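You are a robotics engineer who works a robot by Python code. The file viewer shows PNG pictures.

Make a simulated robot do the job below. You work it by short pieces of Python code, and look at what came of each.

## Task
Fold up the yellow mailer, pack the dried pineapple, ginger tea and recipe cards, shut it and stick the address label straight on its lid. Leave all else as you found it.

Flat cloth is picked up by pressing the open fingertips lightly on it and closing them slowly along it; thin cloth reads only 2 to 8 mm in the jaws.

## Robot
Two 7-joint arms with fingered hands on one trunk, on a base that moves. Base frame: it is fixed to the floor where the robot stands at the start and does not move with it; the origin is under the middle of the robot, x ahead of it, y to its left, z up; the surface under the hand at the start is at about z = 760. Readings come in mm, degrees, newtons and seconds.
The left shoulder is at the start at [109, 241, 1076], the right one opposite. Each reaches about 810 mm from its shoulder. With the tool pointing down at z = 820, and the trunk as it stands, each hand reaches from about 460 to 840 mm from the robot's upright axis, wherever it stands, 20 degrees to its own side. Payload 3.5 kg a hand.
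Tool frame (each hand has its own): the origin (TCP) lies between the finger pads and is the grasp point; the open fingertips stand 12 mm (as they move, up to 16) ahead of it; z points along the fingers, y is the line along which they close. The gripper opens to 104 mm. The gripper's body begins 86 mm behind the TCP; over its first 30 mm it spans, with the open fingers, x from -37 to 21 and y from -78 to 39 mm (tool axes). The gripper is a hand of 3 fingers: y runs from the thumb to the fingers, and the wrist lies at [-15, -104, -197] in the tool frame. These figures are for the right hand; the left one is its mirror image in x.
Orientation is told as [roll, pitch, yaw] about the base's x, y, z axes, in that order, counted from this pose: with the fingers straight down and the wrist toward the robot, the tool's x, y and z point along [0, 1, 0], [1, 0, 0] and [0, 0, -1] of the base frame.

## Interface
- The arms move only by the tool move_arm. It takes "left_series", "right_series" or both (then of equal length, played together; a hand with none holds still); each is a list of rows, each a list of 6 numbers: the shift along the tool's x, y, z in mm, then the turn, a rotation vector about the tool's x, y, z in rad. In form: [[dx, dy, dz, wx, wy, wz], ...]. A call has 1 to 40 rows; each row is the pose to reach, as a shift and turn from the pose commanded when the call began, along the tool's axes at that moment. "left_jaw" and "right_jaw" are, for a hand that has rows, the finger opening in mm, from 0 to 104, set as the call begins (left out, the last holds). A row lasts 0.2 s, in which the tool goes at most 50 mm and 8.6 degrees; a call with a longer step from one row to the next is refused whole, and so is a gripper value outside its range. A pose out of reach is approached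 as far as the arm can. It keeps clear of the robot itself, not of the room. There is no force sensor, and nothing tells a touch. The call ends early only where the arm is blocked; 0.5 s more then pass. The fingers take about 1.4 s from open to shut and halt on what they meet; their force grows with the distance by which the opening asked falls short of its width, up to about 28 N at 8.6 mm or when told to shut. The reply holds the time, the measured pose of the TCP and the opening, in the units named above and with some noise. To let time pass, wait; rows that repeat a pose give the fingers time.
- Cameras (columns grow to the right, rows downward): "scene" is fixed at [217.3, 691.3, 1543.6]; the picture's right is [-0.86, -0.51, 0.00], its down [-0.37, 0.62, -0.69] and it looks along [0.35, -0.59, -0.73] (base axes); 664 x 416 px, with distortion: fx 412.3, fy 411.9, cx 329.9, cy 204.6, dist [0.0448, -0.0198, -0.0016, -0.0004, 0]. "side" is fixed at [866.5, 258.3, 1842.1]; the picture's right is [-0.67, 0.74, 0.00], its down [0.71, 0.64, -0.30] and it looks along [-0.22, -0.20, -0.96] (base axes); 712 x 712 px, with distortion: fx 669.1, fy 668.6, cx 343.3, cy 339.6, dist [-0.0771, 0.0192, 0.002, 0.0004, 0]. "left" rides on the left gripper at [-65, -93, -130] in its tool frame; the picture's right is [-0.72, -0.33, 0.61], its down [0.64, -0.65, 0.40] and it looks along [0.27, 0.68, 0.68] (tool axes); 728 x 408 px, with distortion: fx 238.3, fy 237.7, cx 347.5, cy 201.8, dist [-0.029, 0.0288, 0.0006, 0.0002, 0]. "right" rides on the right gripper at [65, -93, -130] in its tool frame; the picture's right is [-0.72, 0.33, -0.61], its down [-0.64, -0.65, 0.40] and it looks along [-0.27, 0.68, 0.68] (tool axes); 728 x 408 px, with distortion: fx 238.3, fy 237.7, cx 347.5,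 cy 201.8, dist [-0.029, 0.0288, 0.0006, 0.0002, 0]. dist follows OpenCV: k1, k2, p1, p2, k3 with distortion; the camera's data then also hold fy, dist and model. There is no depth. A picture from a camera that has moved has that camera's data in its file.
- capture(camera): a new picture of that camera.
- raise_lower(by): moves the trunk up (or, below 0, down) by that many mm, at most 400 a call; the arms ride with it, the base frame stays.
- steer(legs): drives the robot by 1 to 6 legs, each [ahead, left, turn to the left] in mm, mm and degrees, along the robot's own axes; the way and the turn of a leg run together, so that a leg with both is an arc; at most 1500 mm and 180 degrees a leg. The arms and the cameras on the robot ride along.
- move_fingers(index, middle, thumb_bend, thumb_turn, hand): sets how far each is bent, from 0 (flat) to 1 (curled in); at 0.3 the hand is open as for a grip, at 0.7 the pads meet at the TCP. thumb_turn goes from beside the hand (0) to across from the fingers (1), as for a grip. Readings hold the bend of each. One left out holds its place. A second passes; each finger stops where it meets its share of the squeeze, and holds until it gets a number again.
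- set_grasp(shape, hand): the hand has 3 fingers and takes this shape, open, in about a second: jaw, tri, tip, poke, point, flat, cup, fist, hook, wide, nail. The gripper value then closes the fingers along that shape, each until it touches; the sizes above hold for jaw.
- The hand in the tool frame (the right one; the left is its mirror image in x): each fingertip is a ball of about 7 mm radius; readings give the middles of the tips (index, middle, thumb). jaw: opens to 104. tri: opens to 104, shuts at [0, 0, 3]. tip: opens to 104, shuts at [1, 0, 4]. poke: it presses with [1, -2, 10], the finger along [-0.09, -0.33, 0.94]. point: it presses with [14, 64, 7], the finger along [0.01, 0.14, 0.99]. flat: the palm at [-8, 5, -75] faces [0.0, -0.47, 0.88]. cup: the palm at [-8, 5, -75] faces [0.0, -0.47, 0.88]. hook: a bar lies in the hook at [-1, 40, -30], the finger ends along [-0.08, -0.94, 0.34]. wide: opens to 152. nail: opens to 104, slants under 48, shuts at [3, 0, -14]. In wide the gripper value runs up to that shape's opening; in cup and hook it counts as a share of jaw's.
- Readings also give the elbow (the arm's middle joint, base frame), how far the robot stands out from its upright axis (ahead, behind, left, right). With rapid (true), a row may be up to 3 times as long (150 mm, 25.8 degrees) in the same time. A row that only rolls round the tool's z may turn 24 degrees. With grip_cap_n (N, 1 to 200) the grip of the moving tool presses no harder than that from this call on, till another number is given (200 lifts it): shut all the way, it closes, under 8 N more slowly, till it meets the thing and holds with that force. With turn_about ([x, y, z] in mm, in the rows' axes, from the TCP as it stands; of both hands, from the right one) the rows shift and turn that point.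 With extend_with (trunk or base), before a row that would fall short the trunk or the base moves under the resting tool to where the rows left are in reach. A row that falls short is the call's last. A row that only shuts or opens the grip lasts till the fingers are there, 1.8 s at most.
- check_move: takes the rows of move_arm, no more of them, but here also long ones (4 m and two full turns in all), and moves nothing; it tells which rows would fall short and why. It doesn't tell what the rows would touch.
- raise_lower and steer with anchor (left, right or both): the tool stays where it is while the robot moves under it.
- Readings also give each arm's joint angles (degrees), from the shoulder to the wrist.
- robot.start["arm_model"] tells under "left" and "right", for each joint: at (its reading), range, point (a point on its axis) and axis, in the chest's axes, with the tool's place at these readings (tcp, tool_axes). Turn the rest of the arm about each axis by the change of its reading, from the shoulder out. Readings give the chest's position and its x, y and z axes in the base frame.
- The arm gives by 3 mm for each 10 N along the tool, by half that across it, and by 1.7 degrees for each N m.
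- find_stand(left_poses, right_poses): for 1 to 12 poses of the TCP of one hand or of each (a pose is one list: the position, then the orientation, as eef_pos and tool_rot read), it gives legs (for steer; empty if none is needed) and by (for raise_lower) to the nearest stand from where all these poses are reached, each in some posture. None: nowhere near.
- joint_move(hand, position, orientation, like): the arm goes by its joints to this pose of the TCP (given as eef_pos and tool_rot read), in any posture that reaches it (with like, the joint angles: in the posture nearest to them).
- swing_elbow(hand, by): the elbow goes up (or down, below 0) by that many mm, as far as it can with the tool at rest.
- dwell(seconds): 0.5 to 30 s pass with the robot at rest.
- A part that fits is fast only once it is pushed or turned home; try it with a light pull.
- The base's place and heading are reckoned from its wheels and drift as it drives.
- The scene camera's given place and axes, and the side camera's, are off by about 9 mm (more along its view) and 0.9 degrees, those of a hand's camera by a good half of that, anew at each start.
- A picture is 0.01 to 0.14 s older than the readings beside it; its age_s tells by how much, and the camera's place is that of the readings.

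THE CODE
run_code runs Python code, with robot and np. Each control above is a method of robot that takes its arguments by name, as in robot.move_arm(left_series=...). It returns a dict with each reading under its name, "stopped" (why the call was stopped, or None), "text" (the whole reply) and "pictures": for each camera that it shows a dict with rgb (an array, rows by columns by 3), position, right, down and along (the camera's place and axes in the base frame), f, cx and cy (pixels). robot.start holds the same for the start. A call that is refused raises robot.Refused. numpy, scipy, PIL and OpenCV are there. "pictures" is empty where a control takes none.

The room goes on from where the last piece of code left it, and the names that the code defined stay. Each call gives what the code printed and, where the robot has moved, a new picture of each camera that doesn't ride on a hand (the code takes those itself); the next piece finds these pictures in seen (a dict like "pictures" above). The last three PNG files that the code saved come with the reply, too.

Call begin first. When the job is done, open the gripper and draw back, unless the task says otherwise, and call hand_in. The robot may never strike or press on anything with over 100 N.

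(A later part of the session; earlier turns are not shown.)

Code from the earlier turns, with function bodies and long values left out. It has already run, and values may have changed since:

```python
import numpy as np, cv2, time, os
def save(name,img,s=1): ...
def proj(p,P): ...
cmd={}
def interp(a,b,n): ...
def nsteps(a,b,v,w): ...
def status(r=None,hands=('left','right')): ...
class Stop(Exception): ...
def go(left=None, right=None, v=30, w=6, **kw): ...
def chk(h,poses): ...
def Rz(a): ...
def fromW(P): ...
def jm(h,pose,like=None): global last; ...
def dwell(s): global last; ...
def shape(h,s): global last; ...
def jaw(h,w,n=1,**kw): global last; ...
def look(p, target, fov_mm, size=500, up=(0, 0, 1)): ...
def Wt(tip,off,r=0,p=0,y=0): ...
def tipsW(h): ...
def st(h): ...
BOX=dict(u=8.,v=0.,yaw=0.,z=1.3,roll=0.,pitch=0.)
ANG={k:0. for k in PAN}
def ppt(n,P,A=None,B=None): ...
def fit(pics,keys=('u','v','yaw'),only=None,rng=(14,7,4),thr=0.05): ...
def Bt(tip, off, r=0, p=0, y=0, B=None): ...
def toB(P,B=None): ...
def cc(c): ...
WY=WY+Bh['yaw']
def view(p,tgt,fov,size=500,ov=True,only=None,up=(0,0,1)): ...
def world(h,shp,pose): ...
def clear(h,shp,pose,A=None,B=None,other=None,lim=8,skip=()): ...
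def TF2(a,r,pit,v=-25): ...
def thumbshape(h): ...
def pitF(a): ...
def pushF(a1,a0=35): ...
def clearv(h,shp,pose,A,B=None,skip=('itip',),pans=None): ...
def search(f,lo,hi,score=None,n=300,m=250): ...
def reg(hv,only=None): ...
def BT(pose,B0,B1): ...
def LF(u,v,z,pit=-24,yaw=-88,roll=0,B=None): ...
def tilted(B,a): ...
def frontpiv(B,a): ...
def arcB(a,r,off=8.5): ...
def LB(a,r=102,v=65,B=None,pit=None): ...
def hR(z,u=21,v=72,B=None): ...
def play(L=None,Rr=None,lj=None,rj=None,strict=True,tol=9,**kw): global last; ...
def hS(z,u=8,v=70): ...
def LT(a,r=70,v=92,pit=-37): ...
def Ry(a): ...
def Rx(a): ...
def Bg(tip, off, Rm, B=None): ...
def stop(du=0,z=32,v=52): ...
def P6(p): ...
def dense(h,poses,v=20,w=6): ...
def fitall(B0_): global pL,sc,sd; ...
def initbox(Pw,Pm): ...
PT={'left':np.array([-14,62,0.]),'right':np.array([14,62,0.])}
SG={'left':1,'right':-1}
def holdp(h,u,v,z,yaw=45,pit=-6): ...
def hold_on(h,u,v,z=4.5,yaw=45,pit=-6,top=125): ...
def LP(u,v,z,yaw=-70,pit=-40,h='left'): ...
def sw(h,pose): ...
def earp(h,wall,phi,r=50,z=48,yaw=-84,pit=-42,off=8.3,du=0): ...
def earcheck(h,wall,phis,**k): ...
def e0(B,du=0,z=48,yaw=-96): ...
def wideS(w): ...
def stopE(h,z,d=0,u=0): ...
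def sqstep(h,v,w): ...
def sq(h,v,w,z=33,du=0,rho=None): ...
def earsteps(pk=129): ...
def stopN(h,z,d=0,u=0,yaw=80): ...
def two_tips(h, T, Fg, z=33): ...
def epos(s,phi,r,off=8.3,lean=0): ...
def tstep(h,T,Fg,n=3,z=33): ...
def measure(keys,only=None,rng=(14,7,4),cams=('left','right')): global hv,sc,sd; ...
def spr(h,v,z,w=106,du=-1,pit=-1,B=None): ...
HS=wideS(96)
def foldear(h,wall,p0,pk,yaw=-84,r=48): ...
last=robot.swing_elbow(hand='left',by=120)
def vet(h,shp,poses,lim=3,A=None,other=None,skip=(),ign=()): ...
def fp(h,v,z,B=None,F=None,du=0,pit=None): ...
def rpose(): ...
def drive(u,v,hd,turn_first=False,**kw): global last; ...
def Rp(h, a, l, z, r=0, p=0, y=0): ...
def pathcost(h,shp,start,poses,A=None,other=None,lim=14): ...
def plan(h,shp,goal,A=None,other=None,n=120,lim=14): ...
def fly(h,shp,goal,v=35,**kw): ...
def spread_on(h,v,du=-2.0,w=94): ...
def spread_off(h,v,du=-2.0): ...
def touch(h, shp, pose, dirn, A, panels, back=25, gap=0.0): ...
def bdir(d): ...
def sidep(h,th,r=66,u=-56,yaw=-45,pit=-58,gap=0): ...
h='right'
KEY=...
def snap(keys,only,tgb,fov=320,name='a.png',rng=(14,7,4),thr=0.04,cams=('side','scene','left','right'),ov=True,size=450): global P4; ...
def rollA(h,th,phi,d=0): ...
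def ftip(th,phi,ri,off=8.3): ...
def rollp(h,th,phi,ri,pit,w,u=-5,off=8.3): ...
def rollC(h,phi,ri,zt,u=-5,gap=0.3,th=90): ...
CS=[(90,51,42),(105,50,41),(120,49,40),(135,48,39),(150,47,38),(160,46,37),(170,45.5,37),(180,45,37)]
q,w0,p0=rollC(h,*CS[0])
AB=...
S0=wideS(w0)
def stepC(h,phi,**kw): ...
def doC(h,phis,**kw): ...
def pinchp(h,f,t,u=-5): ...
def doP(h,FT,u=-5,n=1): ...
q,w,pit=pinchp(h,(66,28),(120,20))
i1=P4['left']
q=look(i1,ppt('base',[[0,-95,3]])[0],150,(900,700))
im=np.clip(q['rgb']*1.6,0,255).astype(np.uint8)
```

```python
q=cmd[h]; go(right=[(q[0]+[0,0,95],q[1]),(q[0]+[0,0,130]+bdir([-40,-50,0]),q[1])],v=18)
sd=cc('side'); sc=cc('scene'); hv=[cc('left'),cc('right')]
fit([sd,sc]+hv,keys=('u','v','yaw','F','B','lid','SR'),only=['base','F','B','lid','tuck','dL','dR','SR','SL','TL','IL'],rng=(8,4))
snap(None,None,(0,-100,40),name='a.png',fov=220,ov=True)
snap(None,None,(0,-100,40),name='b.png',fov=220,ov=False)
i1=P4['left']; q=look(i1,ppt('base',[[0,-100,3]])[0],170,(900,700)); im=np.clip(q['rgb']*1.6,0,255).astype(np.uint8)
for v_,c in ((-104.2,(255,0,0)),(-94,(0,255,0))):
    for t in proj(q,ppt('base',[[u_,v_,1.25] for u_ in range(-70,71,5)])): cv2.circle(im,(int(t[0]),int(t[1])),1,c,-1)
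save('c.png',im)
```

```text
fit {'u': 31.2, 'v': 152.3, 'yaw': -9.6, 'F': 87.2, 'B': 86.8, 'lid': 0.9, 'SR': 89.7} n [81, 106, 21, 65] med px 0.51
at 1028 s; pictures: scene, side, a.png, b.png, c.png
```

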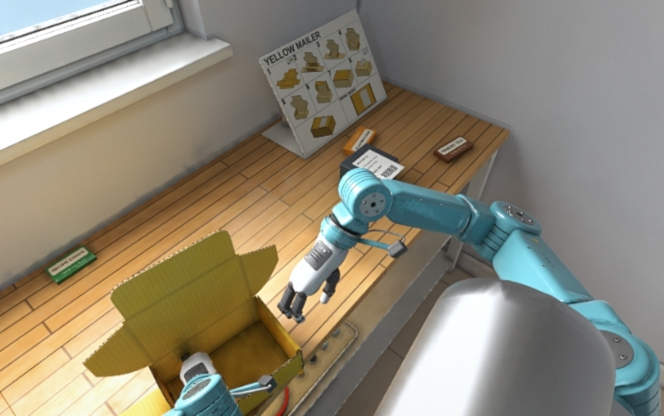

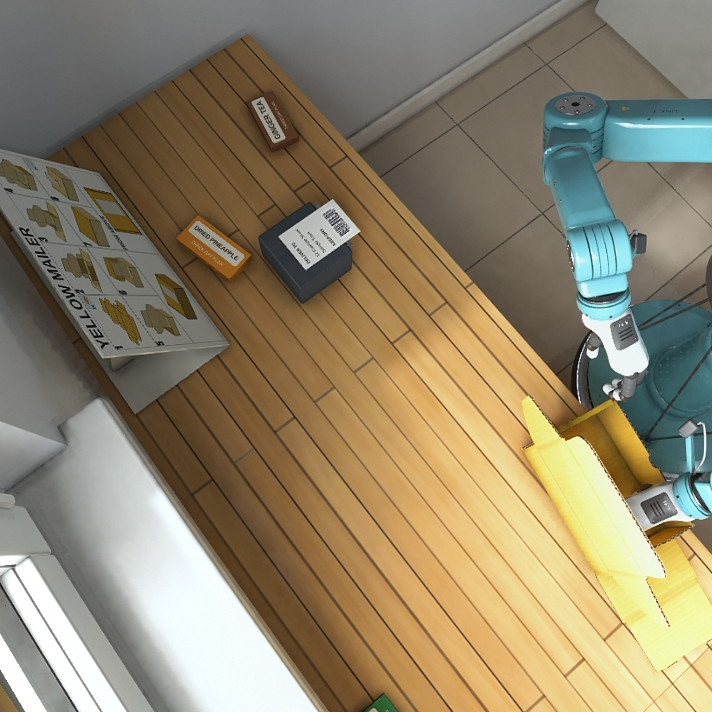

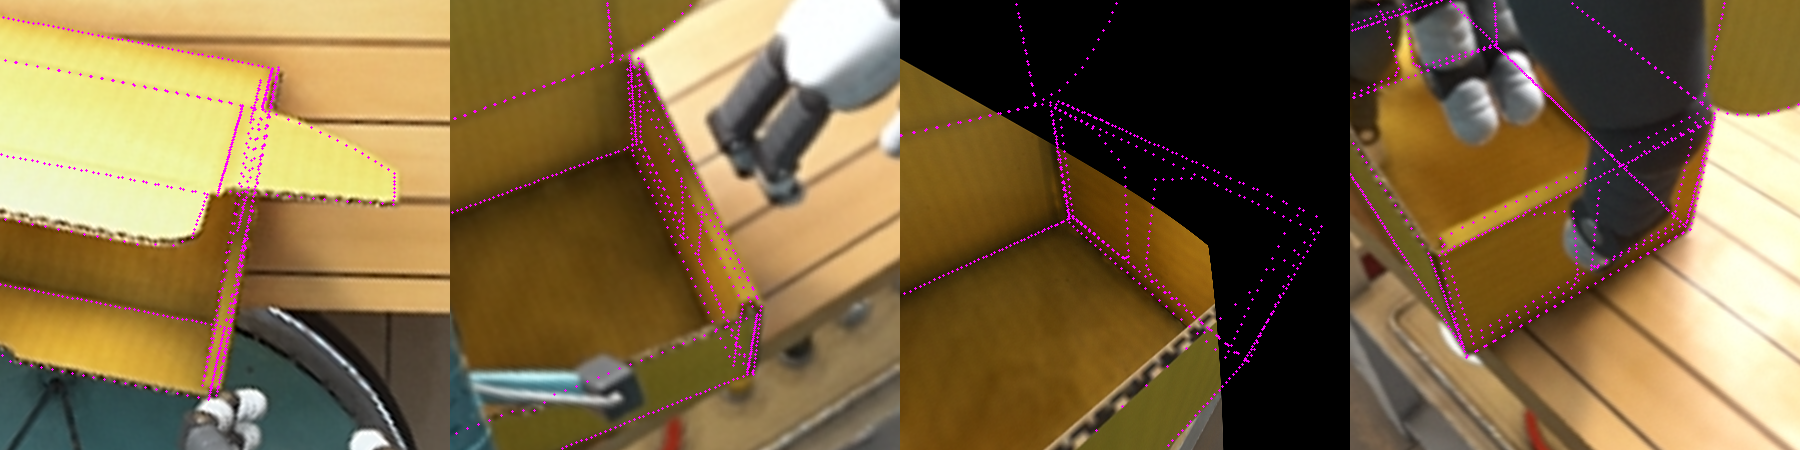

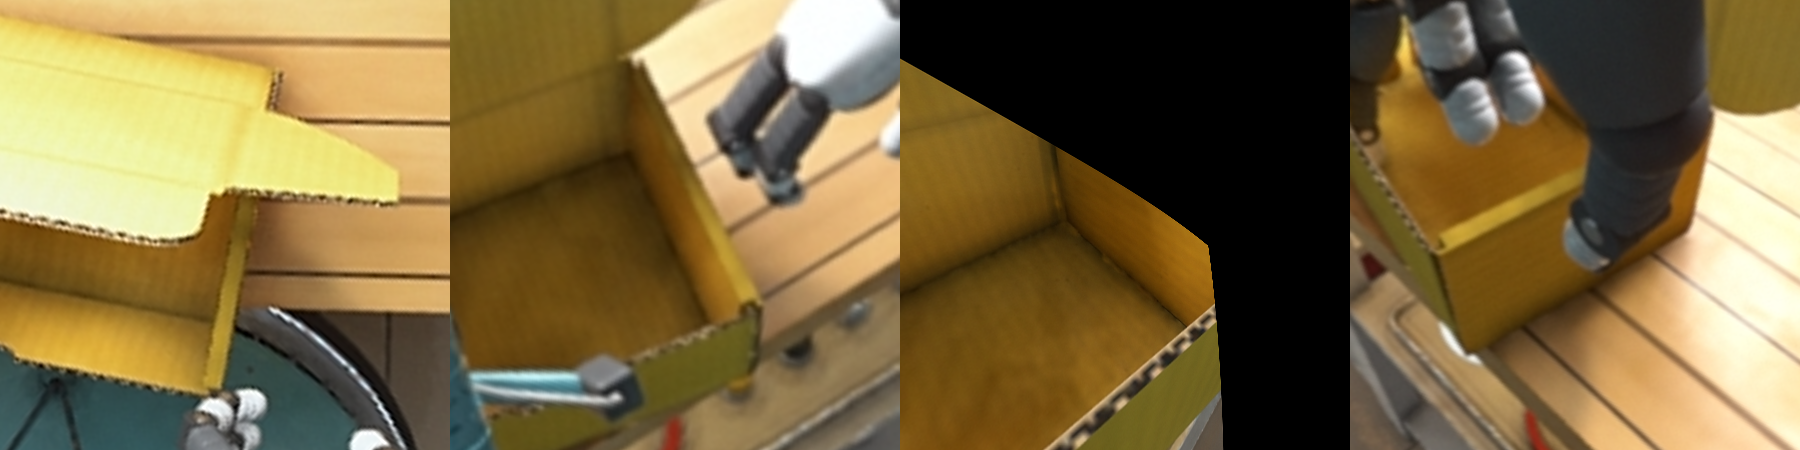

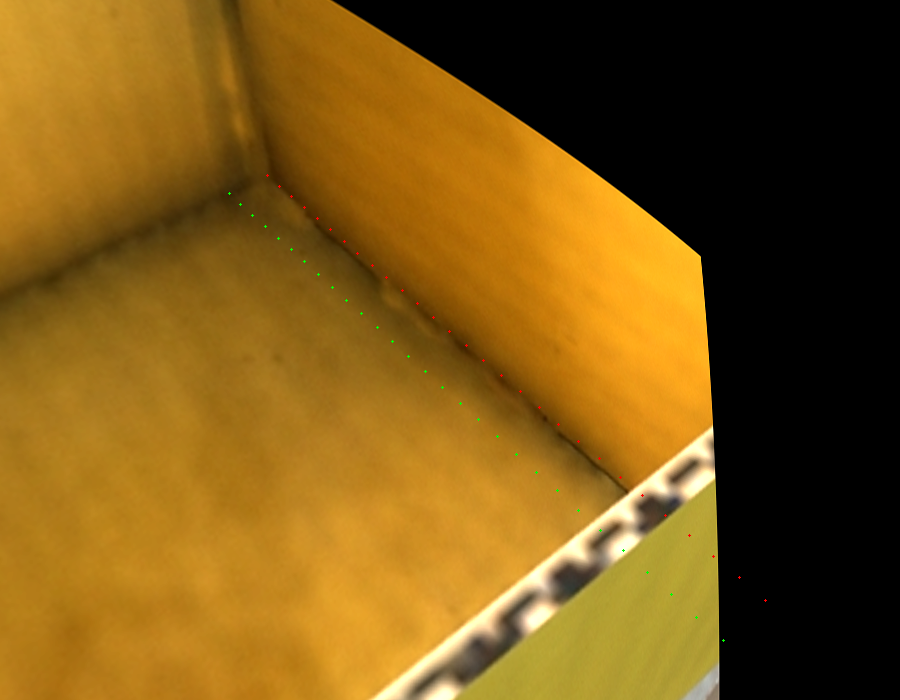

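```python
ANG.update(SR=90,TR=90,IR=90)
spread_off('left',45)
fly('left',wideS(60),LP(-70,290,190,-55,-32,'left'),lim=25,other=(wideS(40),cmd['right']))
shape('left','point')
jaw('right',44)
fly('right',wideS(44),fp('right',0,125),lim=20)
status()
sd=cc('side'); sc=cc('scene'); hv=[cc('left'),cc('right')]
BODY=['base','F','B','lid','tuck','dL','dR','SR','SL','TL','IL']
fit([sd,sc]+hv,keys=('u','v','yaw','F','B','lid'),only=BODY,rng=(8,4))
```

```text
left 9 rows {} OK
plan left 2 legs, cost 11 min clear 25
plan right 1 legs, cost 12 min clear 20
left [567.5, 880.9, 917.0] [0.1, -32.0, -75.2] w 96.2 err [ 0.9 -0.5 -0.1] 0.3 q [103.2, 104.6, -99.1, 105.7, 158.4, -53.1, -86.4]
right [457.4, 557.6, 889.0] [-0.1, -2.9, -20.7] w 43.2 err [-0.5 -0.3  0. ] 0.3 q [91.5, 1.6, -80.8, 116.1, 41.8, -115.1, 99.3]
t 1043.1 stopped None
fit {'u': 31.8, 'v': 151.5, 'yaw': -9.4, 'F': 86.8, 'B': 88.1, 'lid': -0.5} n [77, 103, 150, 60] med px 0.5
at 1043 s; pictures: scene, side
```

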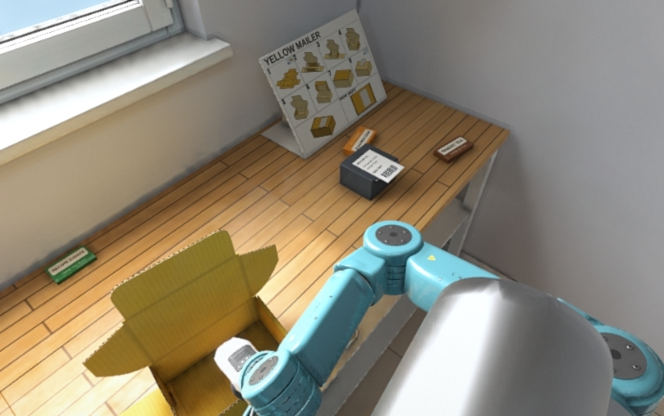

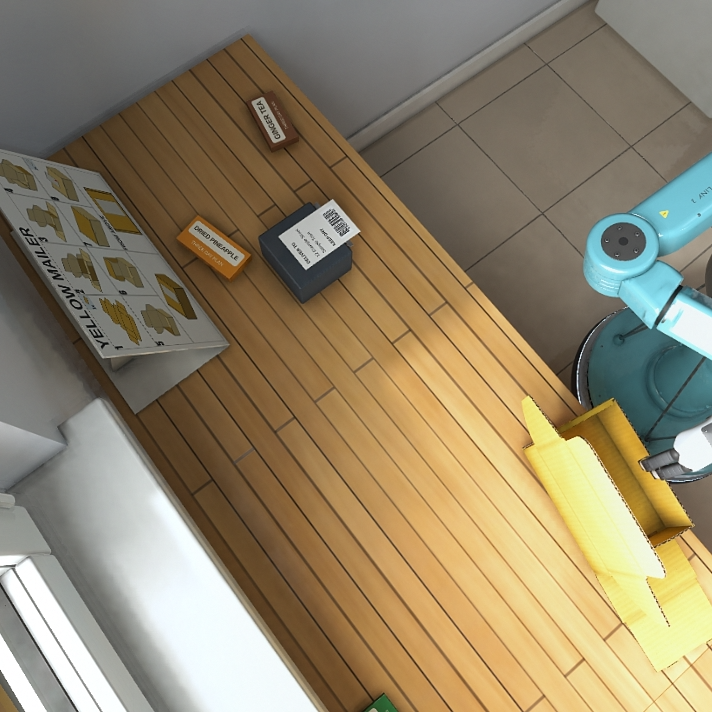

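```python
def moveboxF(h,B1,v=0,z=52,mid=None):
    path=[fp(h,v,z)]
    if not vet(h,wideS(44),path): raise Stop('pinch path')
    go(**{h:path},v=15)
    jaw(h,0,grip_cap_n=20); dwell(0.5); st(h)
    B=dict(BOX); B.update(B1); Bm={k:(BOX[k]+B[k])/2 for k in B}
    if mid: Bm.update(mid)
    path=[fp(h,v,z,B=Bm),fp(h,v,z,B=B)]; L=dense(h,path); c=chk(h,L[:40]); print(c[:200])
    if not c.startswith('every'): raise Stop('reach')
    go(**{h:path},v=10,w=2); BOX.update(B); dwell(0.5)
    jaw(h,40,grip_cap_n=200); dwell(1.0); go(**{h:fp(h,v,130)},v=20)
moveboxF('right',dict(u=30,v=70,yaw=10),mid=dict(u=36))
sd=cc('side'); sc=cc('scene'); hv=[cc('left'),cc('right')]
fit([sd,sc]+hv,keys=('u','v','yaw'),only=BODY,rng=(16,8,4)); fit([sd,sc]+hv,keys=('u','v','yaw','F','B','lid'),only=BODY,rng=(8,4))
tg=np.array([BOX['u'],BOX['v'],60])
save('a.png',np.hstack([view(sd,tg,600,600,up=Rz(WY)@[1,0,0]),view(sc,tg,500,600)])); status()
```

```text
right 4 rows {} OK
right tips [[-34.2, 170.3, 51.7], [-37.0, 153.0, 51.7], [-48.0, 166.3, 51.9]] err [ 0.9  0.6 -1.5] 0.2 loc [[7.0, 5.0, 3.1], [-10.6, 5.1, 3.1], [0.7, -7.9, 2.2]] w 0.1
every row is in reach
right fingertips at the last pose, as now bent (base frame): [[445.0, 459.0, 813.0], [445.0, 441.0, 812.0], [433.0, 453.0, 813.0]]
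fit {'u': 28.6, 'v': 69.6, 'yaw': 9.3} n [98, 114, 156, 64] med px 0.59
fit {'u': 28.9, 'v': 69.7, 'yaw': 9.4, 'F': 87.0, 'B': 88.7, 'lid': -1.3} n [102, 114, 156, 65] med px 0.57
left [567.3, 881.1, 916.6] [0.0, -32.0, -75.3] w 96.2 err [ 0.7 -0.3 -0.5] 0.2 q [105.1, 104.8, -100.3, 105.8, 157.6, -53.4, -85.6]
right [434.4, 452.4, 893.0] [-0.2, -3.5, -1.0] w 39.4 err [-0.6  0.9 -1. ] 0.3 q [107.8, 33.5, -92.7, 134.9, 51.2, -83.2, 86.0]
t 1054.9 stopped None
at 1055 s; pictures: scene, side, a.png
```

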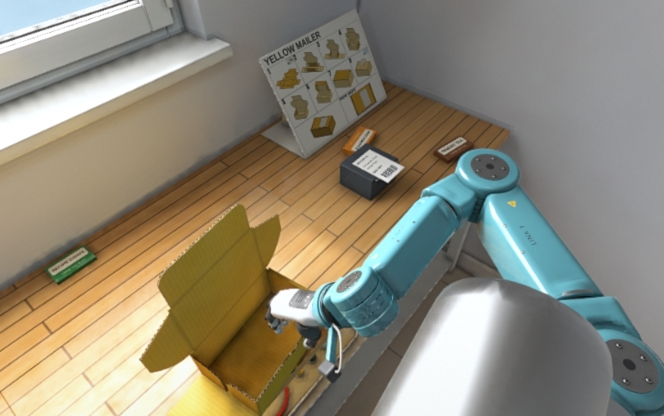

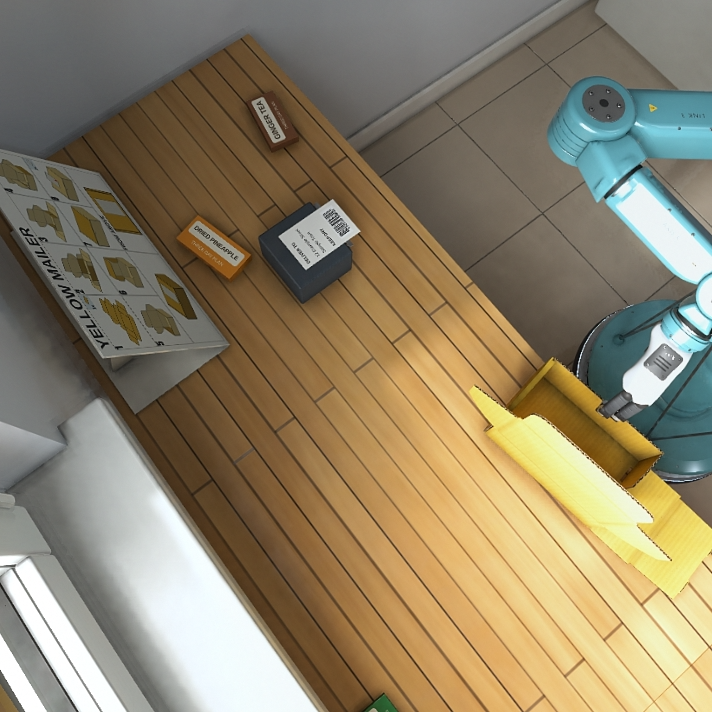

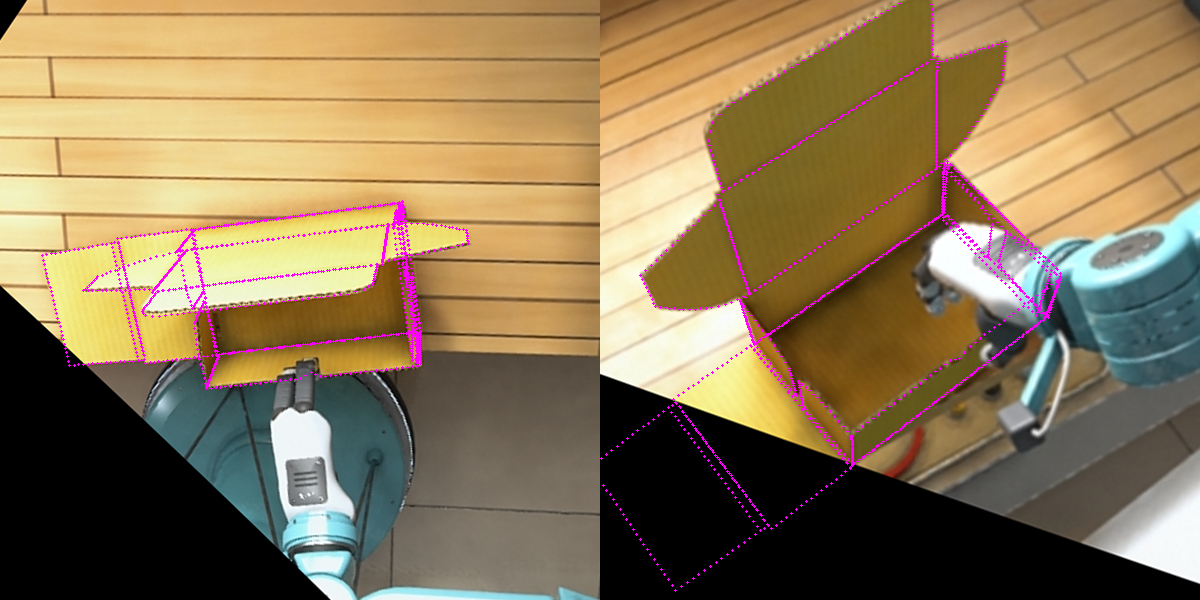

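```python
fly('left','point',Wt((-40,500,240),PT['left'],0,-30,-55),lim=25)
jm('left',Wt((-50,490,240),PT['left'],0,-30,-55),like=[9,47,19,120,106,-66,-46])
shape('right','wide') if False else None
jaw('right',60); dwell(1)
spread_on('right',-45); status()
h='left'
lift=[sidep(h,th,u=u,yaw=yaw-8*(th<40),pit=pit)[0] for th,u,yaw,pit in KEY]
q0=sidep(h,0,u=-58,yaw=-38,pit=-62,gap=4)[0]
pre=[LP(-100,230,90,-60,-50,h),LP(-110,208,-5,-42,-60,h),(q0[0]+bdir([-30,22,0]),q0[1]),q0]
print([sw(h,q) for q in pre+lift])
vet(h,'point',pre,other=(HS,cmd['right']),lim=8)
L=dense(h,pre+lift); print(len(L)); print(chk(h,L[:40])[:400])
for (th,u,yaw,pit),q in list(zip(KEY,lift))[:6]:
    A=dict(ANG); A['SL']=th; print(th,clear(h,'point',q,A,lim=8))
```

```text
plan left 1 legs, cost 4 min clear 25
right 12 rows {} OK
right tips [[88.6, 41.1, 11.6], [89.9, 23.7, 11.3], [-19.5, 17.2, 9.8]] err [1.7 1.2 6.3] 0.5 loc [[6.0, 54.5, 3.6], [-11.4, 52.9, 3.9], [0.2, -56.1, 2.5]] w 93.5
left [504.6, 931.6, 968.6] [-0.3, -30.2, -65.8] w 96.2 err [-0.7 -1.  -0.4] 0.3 q [-31.8, 52.3, 73.1, 116.9, 127.4, -75.0, -49.5]
right [511.0, 406.2, 773.8] [-0.1, -1.5, -1.4] w 93.5 err [1.9 0.9 6.3] 0.5 q [94.0, 33.4, -100.2, 111.8, 38.3, -64.0, 74.6]
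t 1068.9 stopped None
[267, 372, 399, 404, 400, 389, 379, 362, 345, 329, 307, 299, 295, 291, 291, 288, 294]
left 25 rows {'SL:itip': (6.5, 24), 'SL:i2': (4.0, 24), 'TL:itip': (7.6, 24), 'TL:i2': (5.4, 24), 'IL:i2': (6.8, 24), 'bench:itip': (2.3, 24)} OK
38
every row is in reach
left fingertips at the last pose, as now bent (base frame): [[480.0, 571.0, 827.0], [465.0, 662.0, 824.0], [460.0, 607.0, 827.0]]
0 {'SL:itip': 1.9, 'SL:i2': 0.0, 'TL:itip': 3.4, 'TL:i2': 1.1, 'IL:i2': 3.7, 'bench:itip': 2.3}
8 {'SL:itip': 1.4, 'SL:i2': 0.0, 'TL:itip': 2.5, 'TL:i2': 1.0, 'IL:itip': 7.2, 'IL:i2': 3.5, 'bench:itip': 2.6}
15 {'SL:itip': 0.8, 'SL:i2': 0.0, 'TL:itip': 1.7, 'TL:i2': 0.6, 'IL:itip': 6.3, 'IL:i2': 2.9, 'bench:itip': 2.5}
22 {'SL:itip': 0.4, 'SL:i2': 0.0, 'TL:itip': 0.9, 'TL:i2': 0.0, 'IL:itip': 5.4, 'IL:i1': 7.8, 'IL:i2': 1.7}
30 {'SL:itip': 0.2, 'SL:i2': 0.0, 'TL:itip': 0.5, 'TL:i2': 0.3, 'IL:itip': 4.5, 'IL:i1': 6.7, 'IL:i2': 1.3}
38 {'SL:itip': 0.2, 'SL:i2': 0.0, 'TL:itip': 0.3, 'TL:i2': 0.1, 'IL:itip': 3.9, 'IL:i1': 4.7, 'IL:i2': 1.5}
at 1069 s; pictures: scene, side
```

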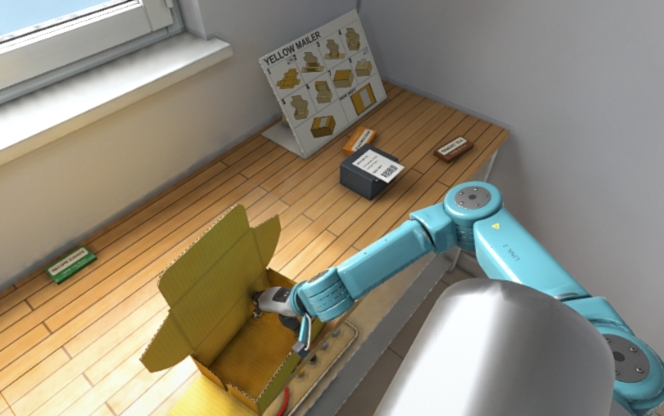

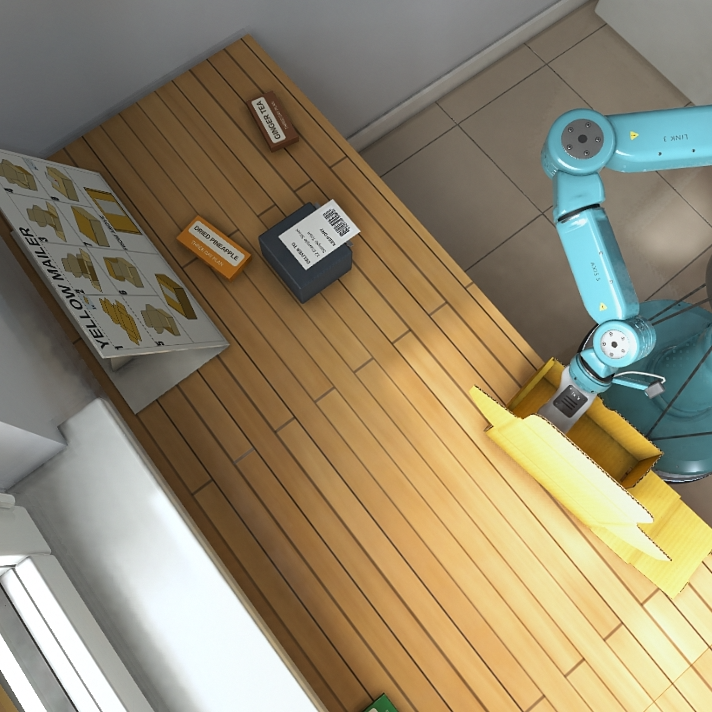

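```python
KL=[(0,-61,-38,-62),(8,-61,-38,-62),(15,-60,-38,-62),(22,-58,-40,-60),(30,-55,-43,-58),(38,-52,-48,-55),(45,-50,-53,-52),(53,-47,-58,-50),(60,-45,-63,-48),(68,-42,-66,-46),(75,-40,-68,-45),(83,-38,-70,-43),(90,-36,-72,-42)]
lift=[sidep(h,th,u=u,yaw=yaw,pit=pit)[0] for th,u,yaw,pit in KL]
q0=sidep(h,0,u=-61,yaw=-38,pit=-62,gap=4)[0]
pre=[LP(-95,250,70,-72,-50,h),LP(-112,208,-5,-44,-60,h),(q0[0]+bdir([-30,22,0]),q0[1]),q0]
ok=vet(h,'point',pre,other=(HS,cmd['right']),lim=8)
if ok:
    go(left=pre[:3],v=22); go(left=pre[3],v=8); st(h)
    go(left=lift[:5],v=5,w=2); st(h); ANG['SL']=28
    snap(('SL',),['SL','TL','IL'],(0,150,40),name='a.png')
```

```text
left 24 rows {'SL:itip': (5.6, 23), 'SL:i2': (4.0, 23), 'TL:itip': (6.9, 23), 'TL:i2': (5.7, 23), 'IL:i2': (8.0, 23), 'bench:itip': (5.3, 23)} OK
left tips [[-59.8, 235.7, -21.5], [-122.7, 294.3, -54.5], [-96.3, 249.3, -36.7]] err [-0.4 -0.5 -0.4] 0.1 loc [[-12.1, 61.6, 0.0], [9.2, -6.5, -58.1], [-17.6, 30.1, -26.9]] w 96.2
left tips [[-53.7, 231.0, 26.1], [-112.8, 298.5, -2.4], [-89.6, 250.8, 12.2]] err [-0.8 -1.   1. ] 0.2 loc [[-14.2, 63.5, 0.4], [9.2, -6.5, -58.1], [-17.6, 30.1, -26.9]] w 96.2
fit {'SL': 29.2} n [31, 5, 0, 0] med px 0.54
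at 1079 s; pictures: scene, side, a.png
```

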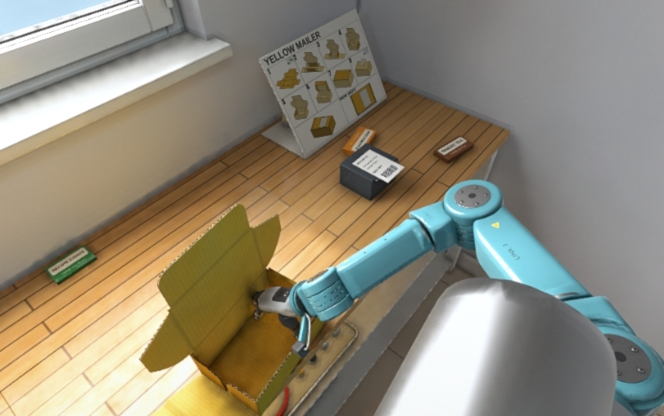

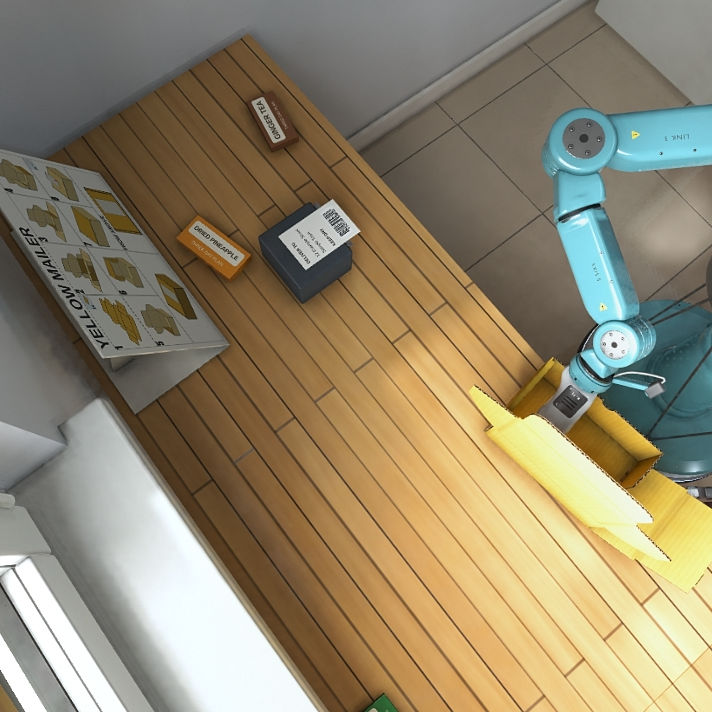

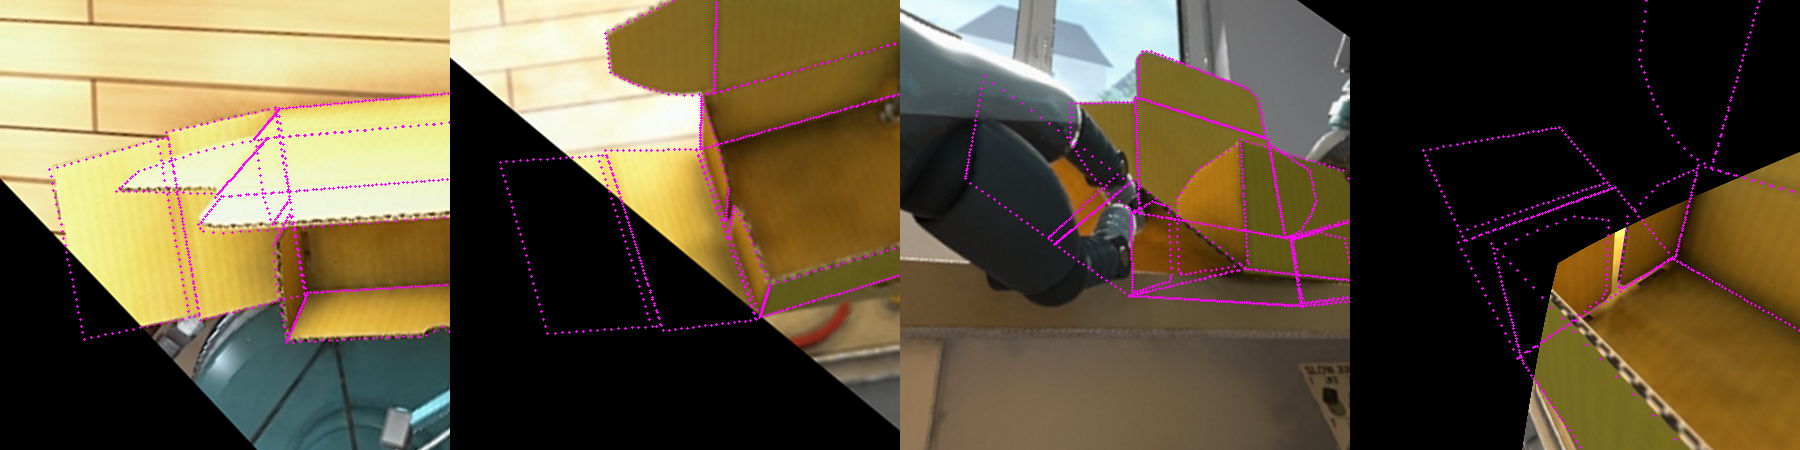

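```python
go(left=lift[5:10],v=6,w=2); go(left=lift[10:],v=5,w=2); ANG['SL']=89; st(h); st('right')
snap(('SL',),['SL','TL','IL'],(0,110,80),name='a.png')
go(left=lift[5:12][::-1],v=8,w=2)
q=lift[5]; go(left=(q[0]+bdir([-35,50,5]),q[1]),v=15)
ANG['SL']=54
q=LP(-40,300,115,-80,-52,h); 
if vet(h,'point',[q],lim=10):
    go(left=q,v=25)
    shape(h,'jaw'); dwell(1.5); jaw(h,round(w0)); dwell(1.5); st(h)
    snap(('u','v','yaw','SL'),BODY,(0,150,70),rng=(16,8,4),name='b.png',fov=380)
status()
```

```text
left tips [[-26.5, 183.7, 69.1], [-47.1, 272.9, 65.7], [-49.1, 217.9, 67.5]] err [-0.5  0.5  1.5] 0.6 loc [[-13.0, 61.2, -0.6], [9.2, -6.5, -58.1], [-17.6, 30.1, -26.9]] w 96.3
right tips [[87.5, 41.4, 10.3], [90.4, 23.7, 12.2], [-17.7, 16.7, 10.5]] err [1.7 1.2 6.5] 0.3 loc [[6.4, 53.4, 4.8], [-11.5, 53.4, 2.9], [-0.5, -54.4, 2.4]] w 93.8
fit {'SL': 90.0} n [19, 33, 19, 0] med px 0.54
left 7 rows {} OK
left tips [[-53.4, 370.7, 97.5], [-37.3, 377.0, 96.8], [-64.8, 423.0, 31.4]] err [1.  0.8 0.6] 0.2 loc [[-5.6, 42.6, 4.5], [11.6, 41.6, 4.5], [0.7, -42.2, 3.2]] w 69.2
fit {'u': 30.2, 'v': 68.0, 'yaw': 9.2, 'SL': 55.6} n [88, 138, 83, 22] med px 0.58
left [489.9, 791.6, 826.7] [0.1, -52.1, -81.8] w 69.2 err [1.1 0.6 0.6] 0.2 q [-20.3, 48.8, 21.2, 110.7, 143.7, -59.4, -95.4]
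right [511.0, 406.0, 774.0] [0.0, -1.2, -1.4] w 93.9 err [1.9 0.7 6.5] 0.3 q [94.7, 33.2, -101.0, 111.6, 38.9, -63.6, 74.8]
t 1095.5 stopped None
at 1096 s; pictures: scene, side, a.png, b.png
```

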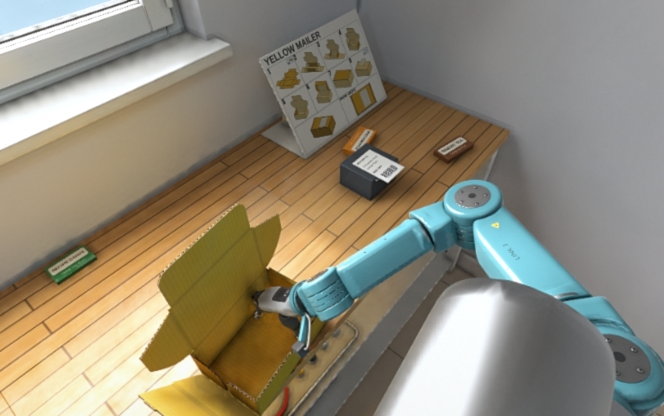

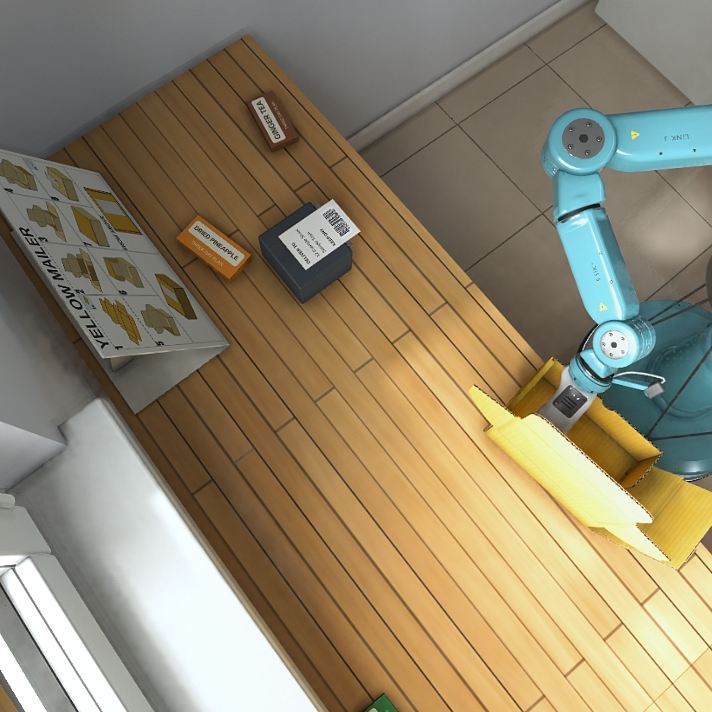

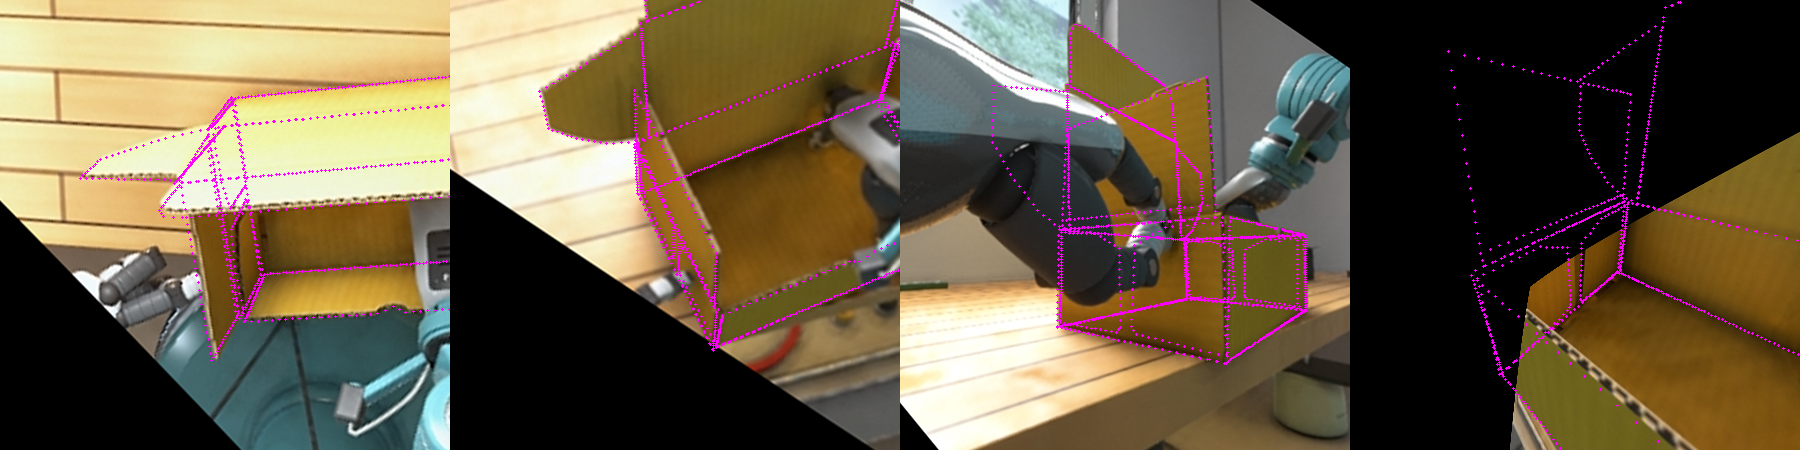

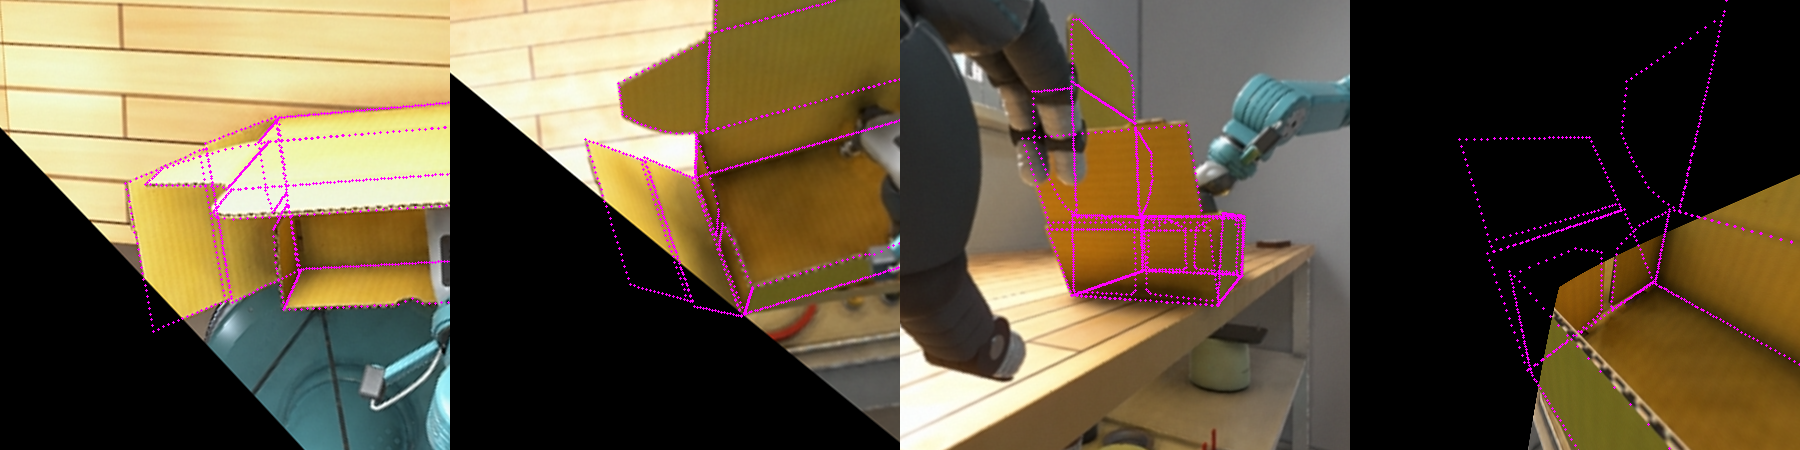

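```python
q=rollp(h,55,0,64,-58,w0,off=24)
PA=[rollp(h,th,phi,ri,pit,w0) for th,phi,ri,pit in [(55,0,64,-58)]+AB[1:]]
L=dense(h,[q]+PA+[rollC(h,*c)[0] for c in CS[1:]]); L2=[L[int(round(i))] for i in np.linspace(0,len(L)-1,min(40,len(L)))]
c=chk(h,L2); print(c[:300],[sw(h,x) for x in PA])
for (th,phi,ri,pit),x in zip(AB,PA): print(th,phi,clear(h,S0,x,rollA(h,th,phi),other=(HS,cmd['right']),lim=7),clear('right',HS,cmd['right'],rollA(h,th,phi),lim=6,skip=('itip','mtip','ttip','t2','t1')))
if c.startswith('every') and vet(h,S0,[q],lim=10):
    go(left=q,v=22); go(left=PA[:6],v=7,w=2); go(left=PA[6:],v=5,w=2); st(h)
    ANG.update(rollA(h,90,84,d=20))
    snap(('SL','TL','IL'),['SL','TL','IL'],(0,80,70),rng=(10,6,3),name='a.png',fov=240)
    snap(None,None,(0,80,70),name='b.png',fov=240,ov=False)
```

```text
every row is in reach
left fingertips at the last pose, as now bent (base frame): [[502.0, 513.0, 797.0], [519.0, 513.0, 797.0], [510.0, 598.0, 798.0]] [395, 379, 364, 356, 357, 357, 363, 369, 374]
50 0 {'IL:mtip': -2.8, 'IL:itip': -7.6, 'IL:m2': -0.2, 'IL:i2': -7.8} {'B:m1': 4.8, 'B:m2': 5.2}
60 8 {'IL:mtip': -0.4, 'IL:itip': 0.8, 'IL:m2': 2.4} {'B:m1': 4.8, 'B:m2': 5.2}
70 16 {'IL:mtip': -0.3, 'IL:itip': 0.8, 'IL:m2': 6.7} {'B:m1': 4.8, 'B:m2': 5.2}
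80 24 {'IL:mtip': -0.2, 'IL:itip': 0.8} {'B:m1': 4.8, 'B:m2': 5.2}
90 35 {'IL:mtip': -0.1, 'IL:itip': 0.8} {'B:m1': 4.8, 'B:m2': 5.2}
90 50 {'IL:mtip': -0.0, 'IL:itip': 0.7} {'B:m1': 4.8, 'B:m2': 5.2}
90 65 {'IL:mtip': 0.1, 'IL:itip': 0.5} {'B:m1': 4.8, 'B:m2': 5.2}
90 78 {'eFL:ttip': 3.5, 'SL:ttip': 2.8, 'IL:mtip': 0.2, 'IL:itip': 0.4} {'B:m1': 4.8, 'B:m2': 5.2}
90 90 {'eFL:ttip': 1.5, 'SL:ttip': 0.8, 'IL:mtip': 0.3, 'IL:itip': 0.2} {'B:m1': 4.8, 'B:m2': 5.2}
left 6 rows {} OK
left tips [[8.9, 118.6, 96.1], [25.8, 122.1, 95.4], [4.8, 185.2, 43.2]] err [ 0.3 -0.1  0.2] 0.2 loc [[-5.6, 42.6, 4.5], [11.6, 41.6, 4.5], [0.7, -42.2, 3.2]] w 69.3
fit {'SL': 89.2, 'TL': 69.9, 'IL': 15.3} n [9, 12, 8, 25] med px 0.82
at 1106 s; pictures: scene, side, a.png, b.png
```

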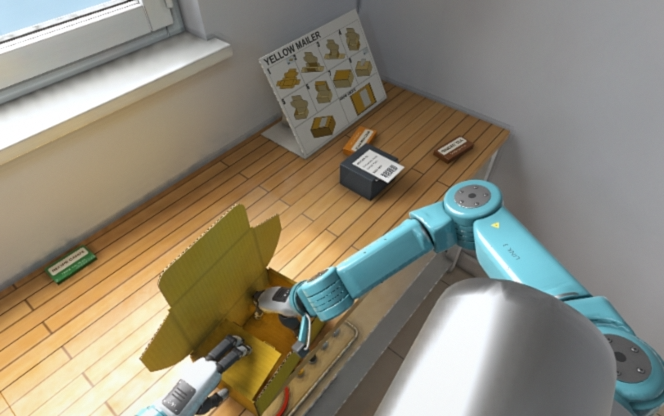

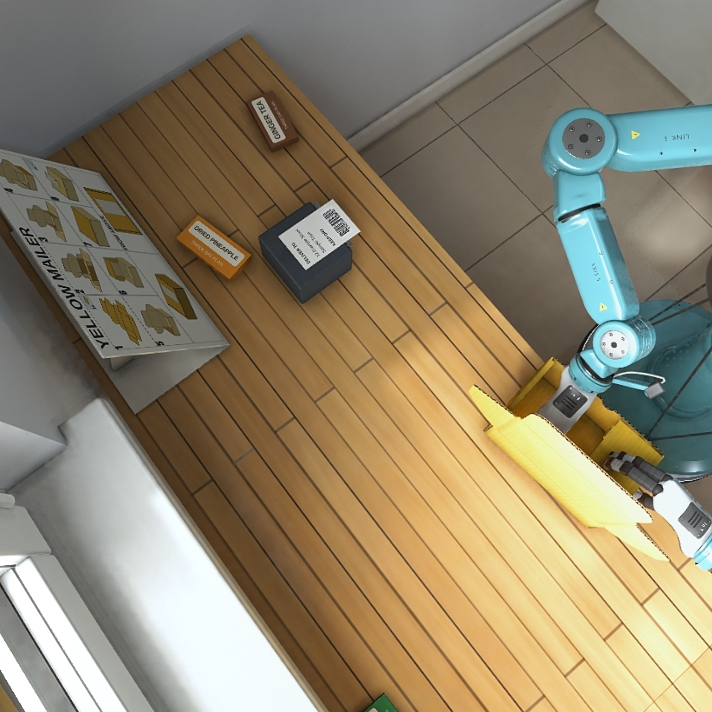

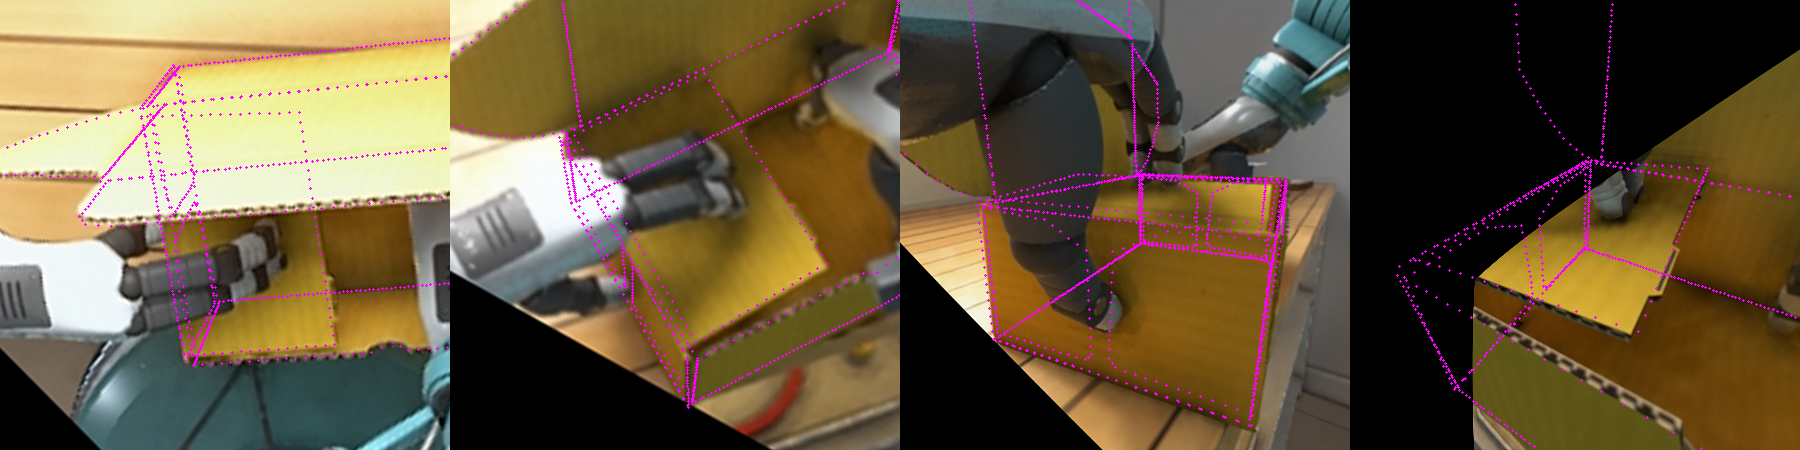

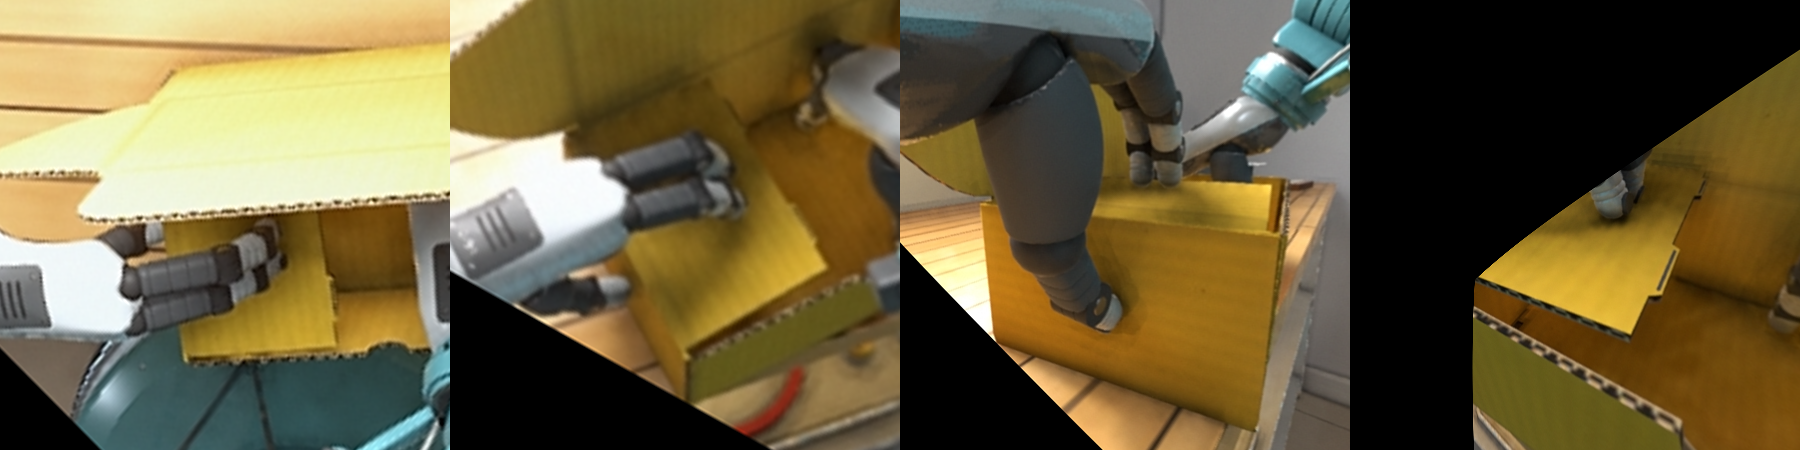

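```python
doC(h,[99,107,115,122,129,136,142,148],gap=0.8)
doP(h,[((68,40),(122,31)),((64.5,30),(122,22))])
doP(h,[((70,26),(120.5,20.5)),((75,24),(120,20)),((79,23),(119.5,20)),((83,22.5),(119,20)),((87,22.5),(118.5,20))])
ANG.update(rollA(h,90,172))
snap(None,None,(0,95,30),name='a.png',fov=200,ov=False)
doP(h,[((90.5,22.5),(118,20)),((94,22),(117.5,20))],n=3); dwell(0.8); st(h)
snap(None,None,(0,95,30),name='b.png',fov=200,ov=False)
```

```text
99 65.9 61.1 idx [56.6 86.3] mid [55.6 87.2] thumb [119.8  43.5] want [54.2 87. ]
107 61.6 62.2 idx [53.8 78.8] mid [53.3 79.8] thumb [121.2  39.6] want [54.9 79.6]
115 57.1 56.2 idx [56.3 73. ] mid [56.1 74.1] thumb [120.1  42. ] want [56.5 72.5]
122 52.8 51.9 idx [58.6 67.2] mid [57.4 66.6] thumb [119.6  41.7] want [58.6 66.6]
129 48.3 47.9 idx [62.4 60.7] mid [61.6 61.9] thumb [120.1  41.2] want [61.4 61. ]
136 43.7 45.7 idx [63.6 58.2] mid [63.5 57.2] thumb [121.1  41.2] want [64.8 55.9]
142 39.5 40.9 idx [68.1 52.1] mid [66.7 52.2] thumb [120.5  39.9] want [68.1 51.9]
148 35.2 33.9 idx [76.8 46.6] mid [75.1 48.9] thumb [120.4  41.1] want [71.8 48.3]
(68, 40) (122, 31) 40.2 38.7 idx [70.7 40.4] mid [70.8 42.5] thumb [121.4  34.1]
(64.5, 30) (122, 22) 43.6 42.8 idx [66.3 30.9] mid [65.1 32.8] thumb [122.5  26.2]
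(70, 26) (120.5, 20.5) 36.3 34.4 idx [80.7 24.7] mid [78.2 26.2] thumb [118.   21.2]
(75, 24) (120, 20) 30.7 31.2 idx [76.3 23. ] mid [75.2 23.4] thumb [120.2  20.5]
(79, 23) (119.5, 20) 26.1 27.9 idx [80.2 23.5] mid [79.1 23.8] thumb [117.9  22.7]
(83, 22.5) (119, 20) 21.6 24.3 idx [81.5 24.1] mid [79.9 24.4] thumb [117.2  23.4]
(87, 22.5) (118.5, 20) 17.1 21.4 idx [87.2 22.1] mid [86.3 22.5] thumb [117.5  21.5]
(90.5, 22.5) (118, 20) 13.1 15.0 idx [94.3 21.7] mid [94.3 23.2] thumb [117.5  21.6]
(94, 22) (117.5, 20) 9.1 11.9 idx [96.7 23.4] mid [95.4 24.6] thumb [118.3  22.3]
left tips [[0.2, 161.0, 23.5], [17.2, 163.0, 23.9], [3.0, 183.3, 22.4]] err [-1.2  1.2  0.5] 0.4 loc [[-6.4, 9.9, 2.9], [10.7, 10.7, 2.6], [0.0, -11.7, 2.1]] w 12.3
at 1122 s; pictures: scene, side, a.png, b.png
```

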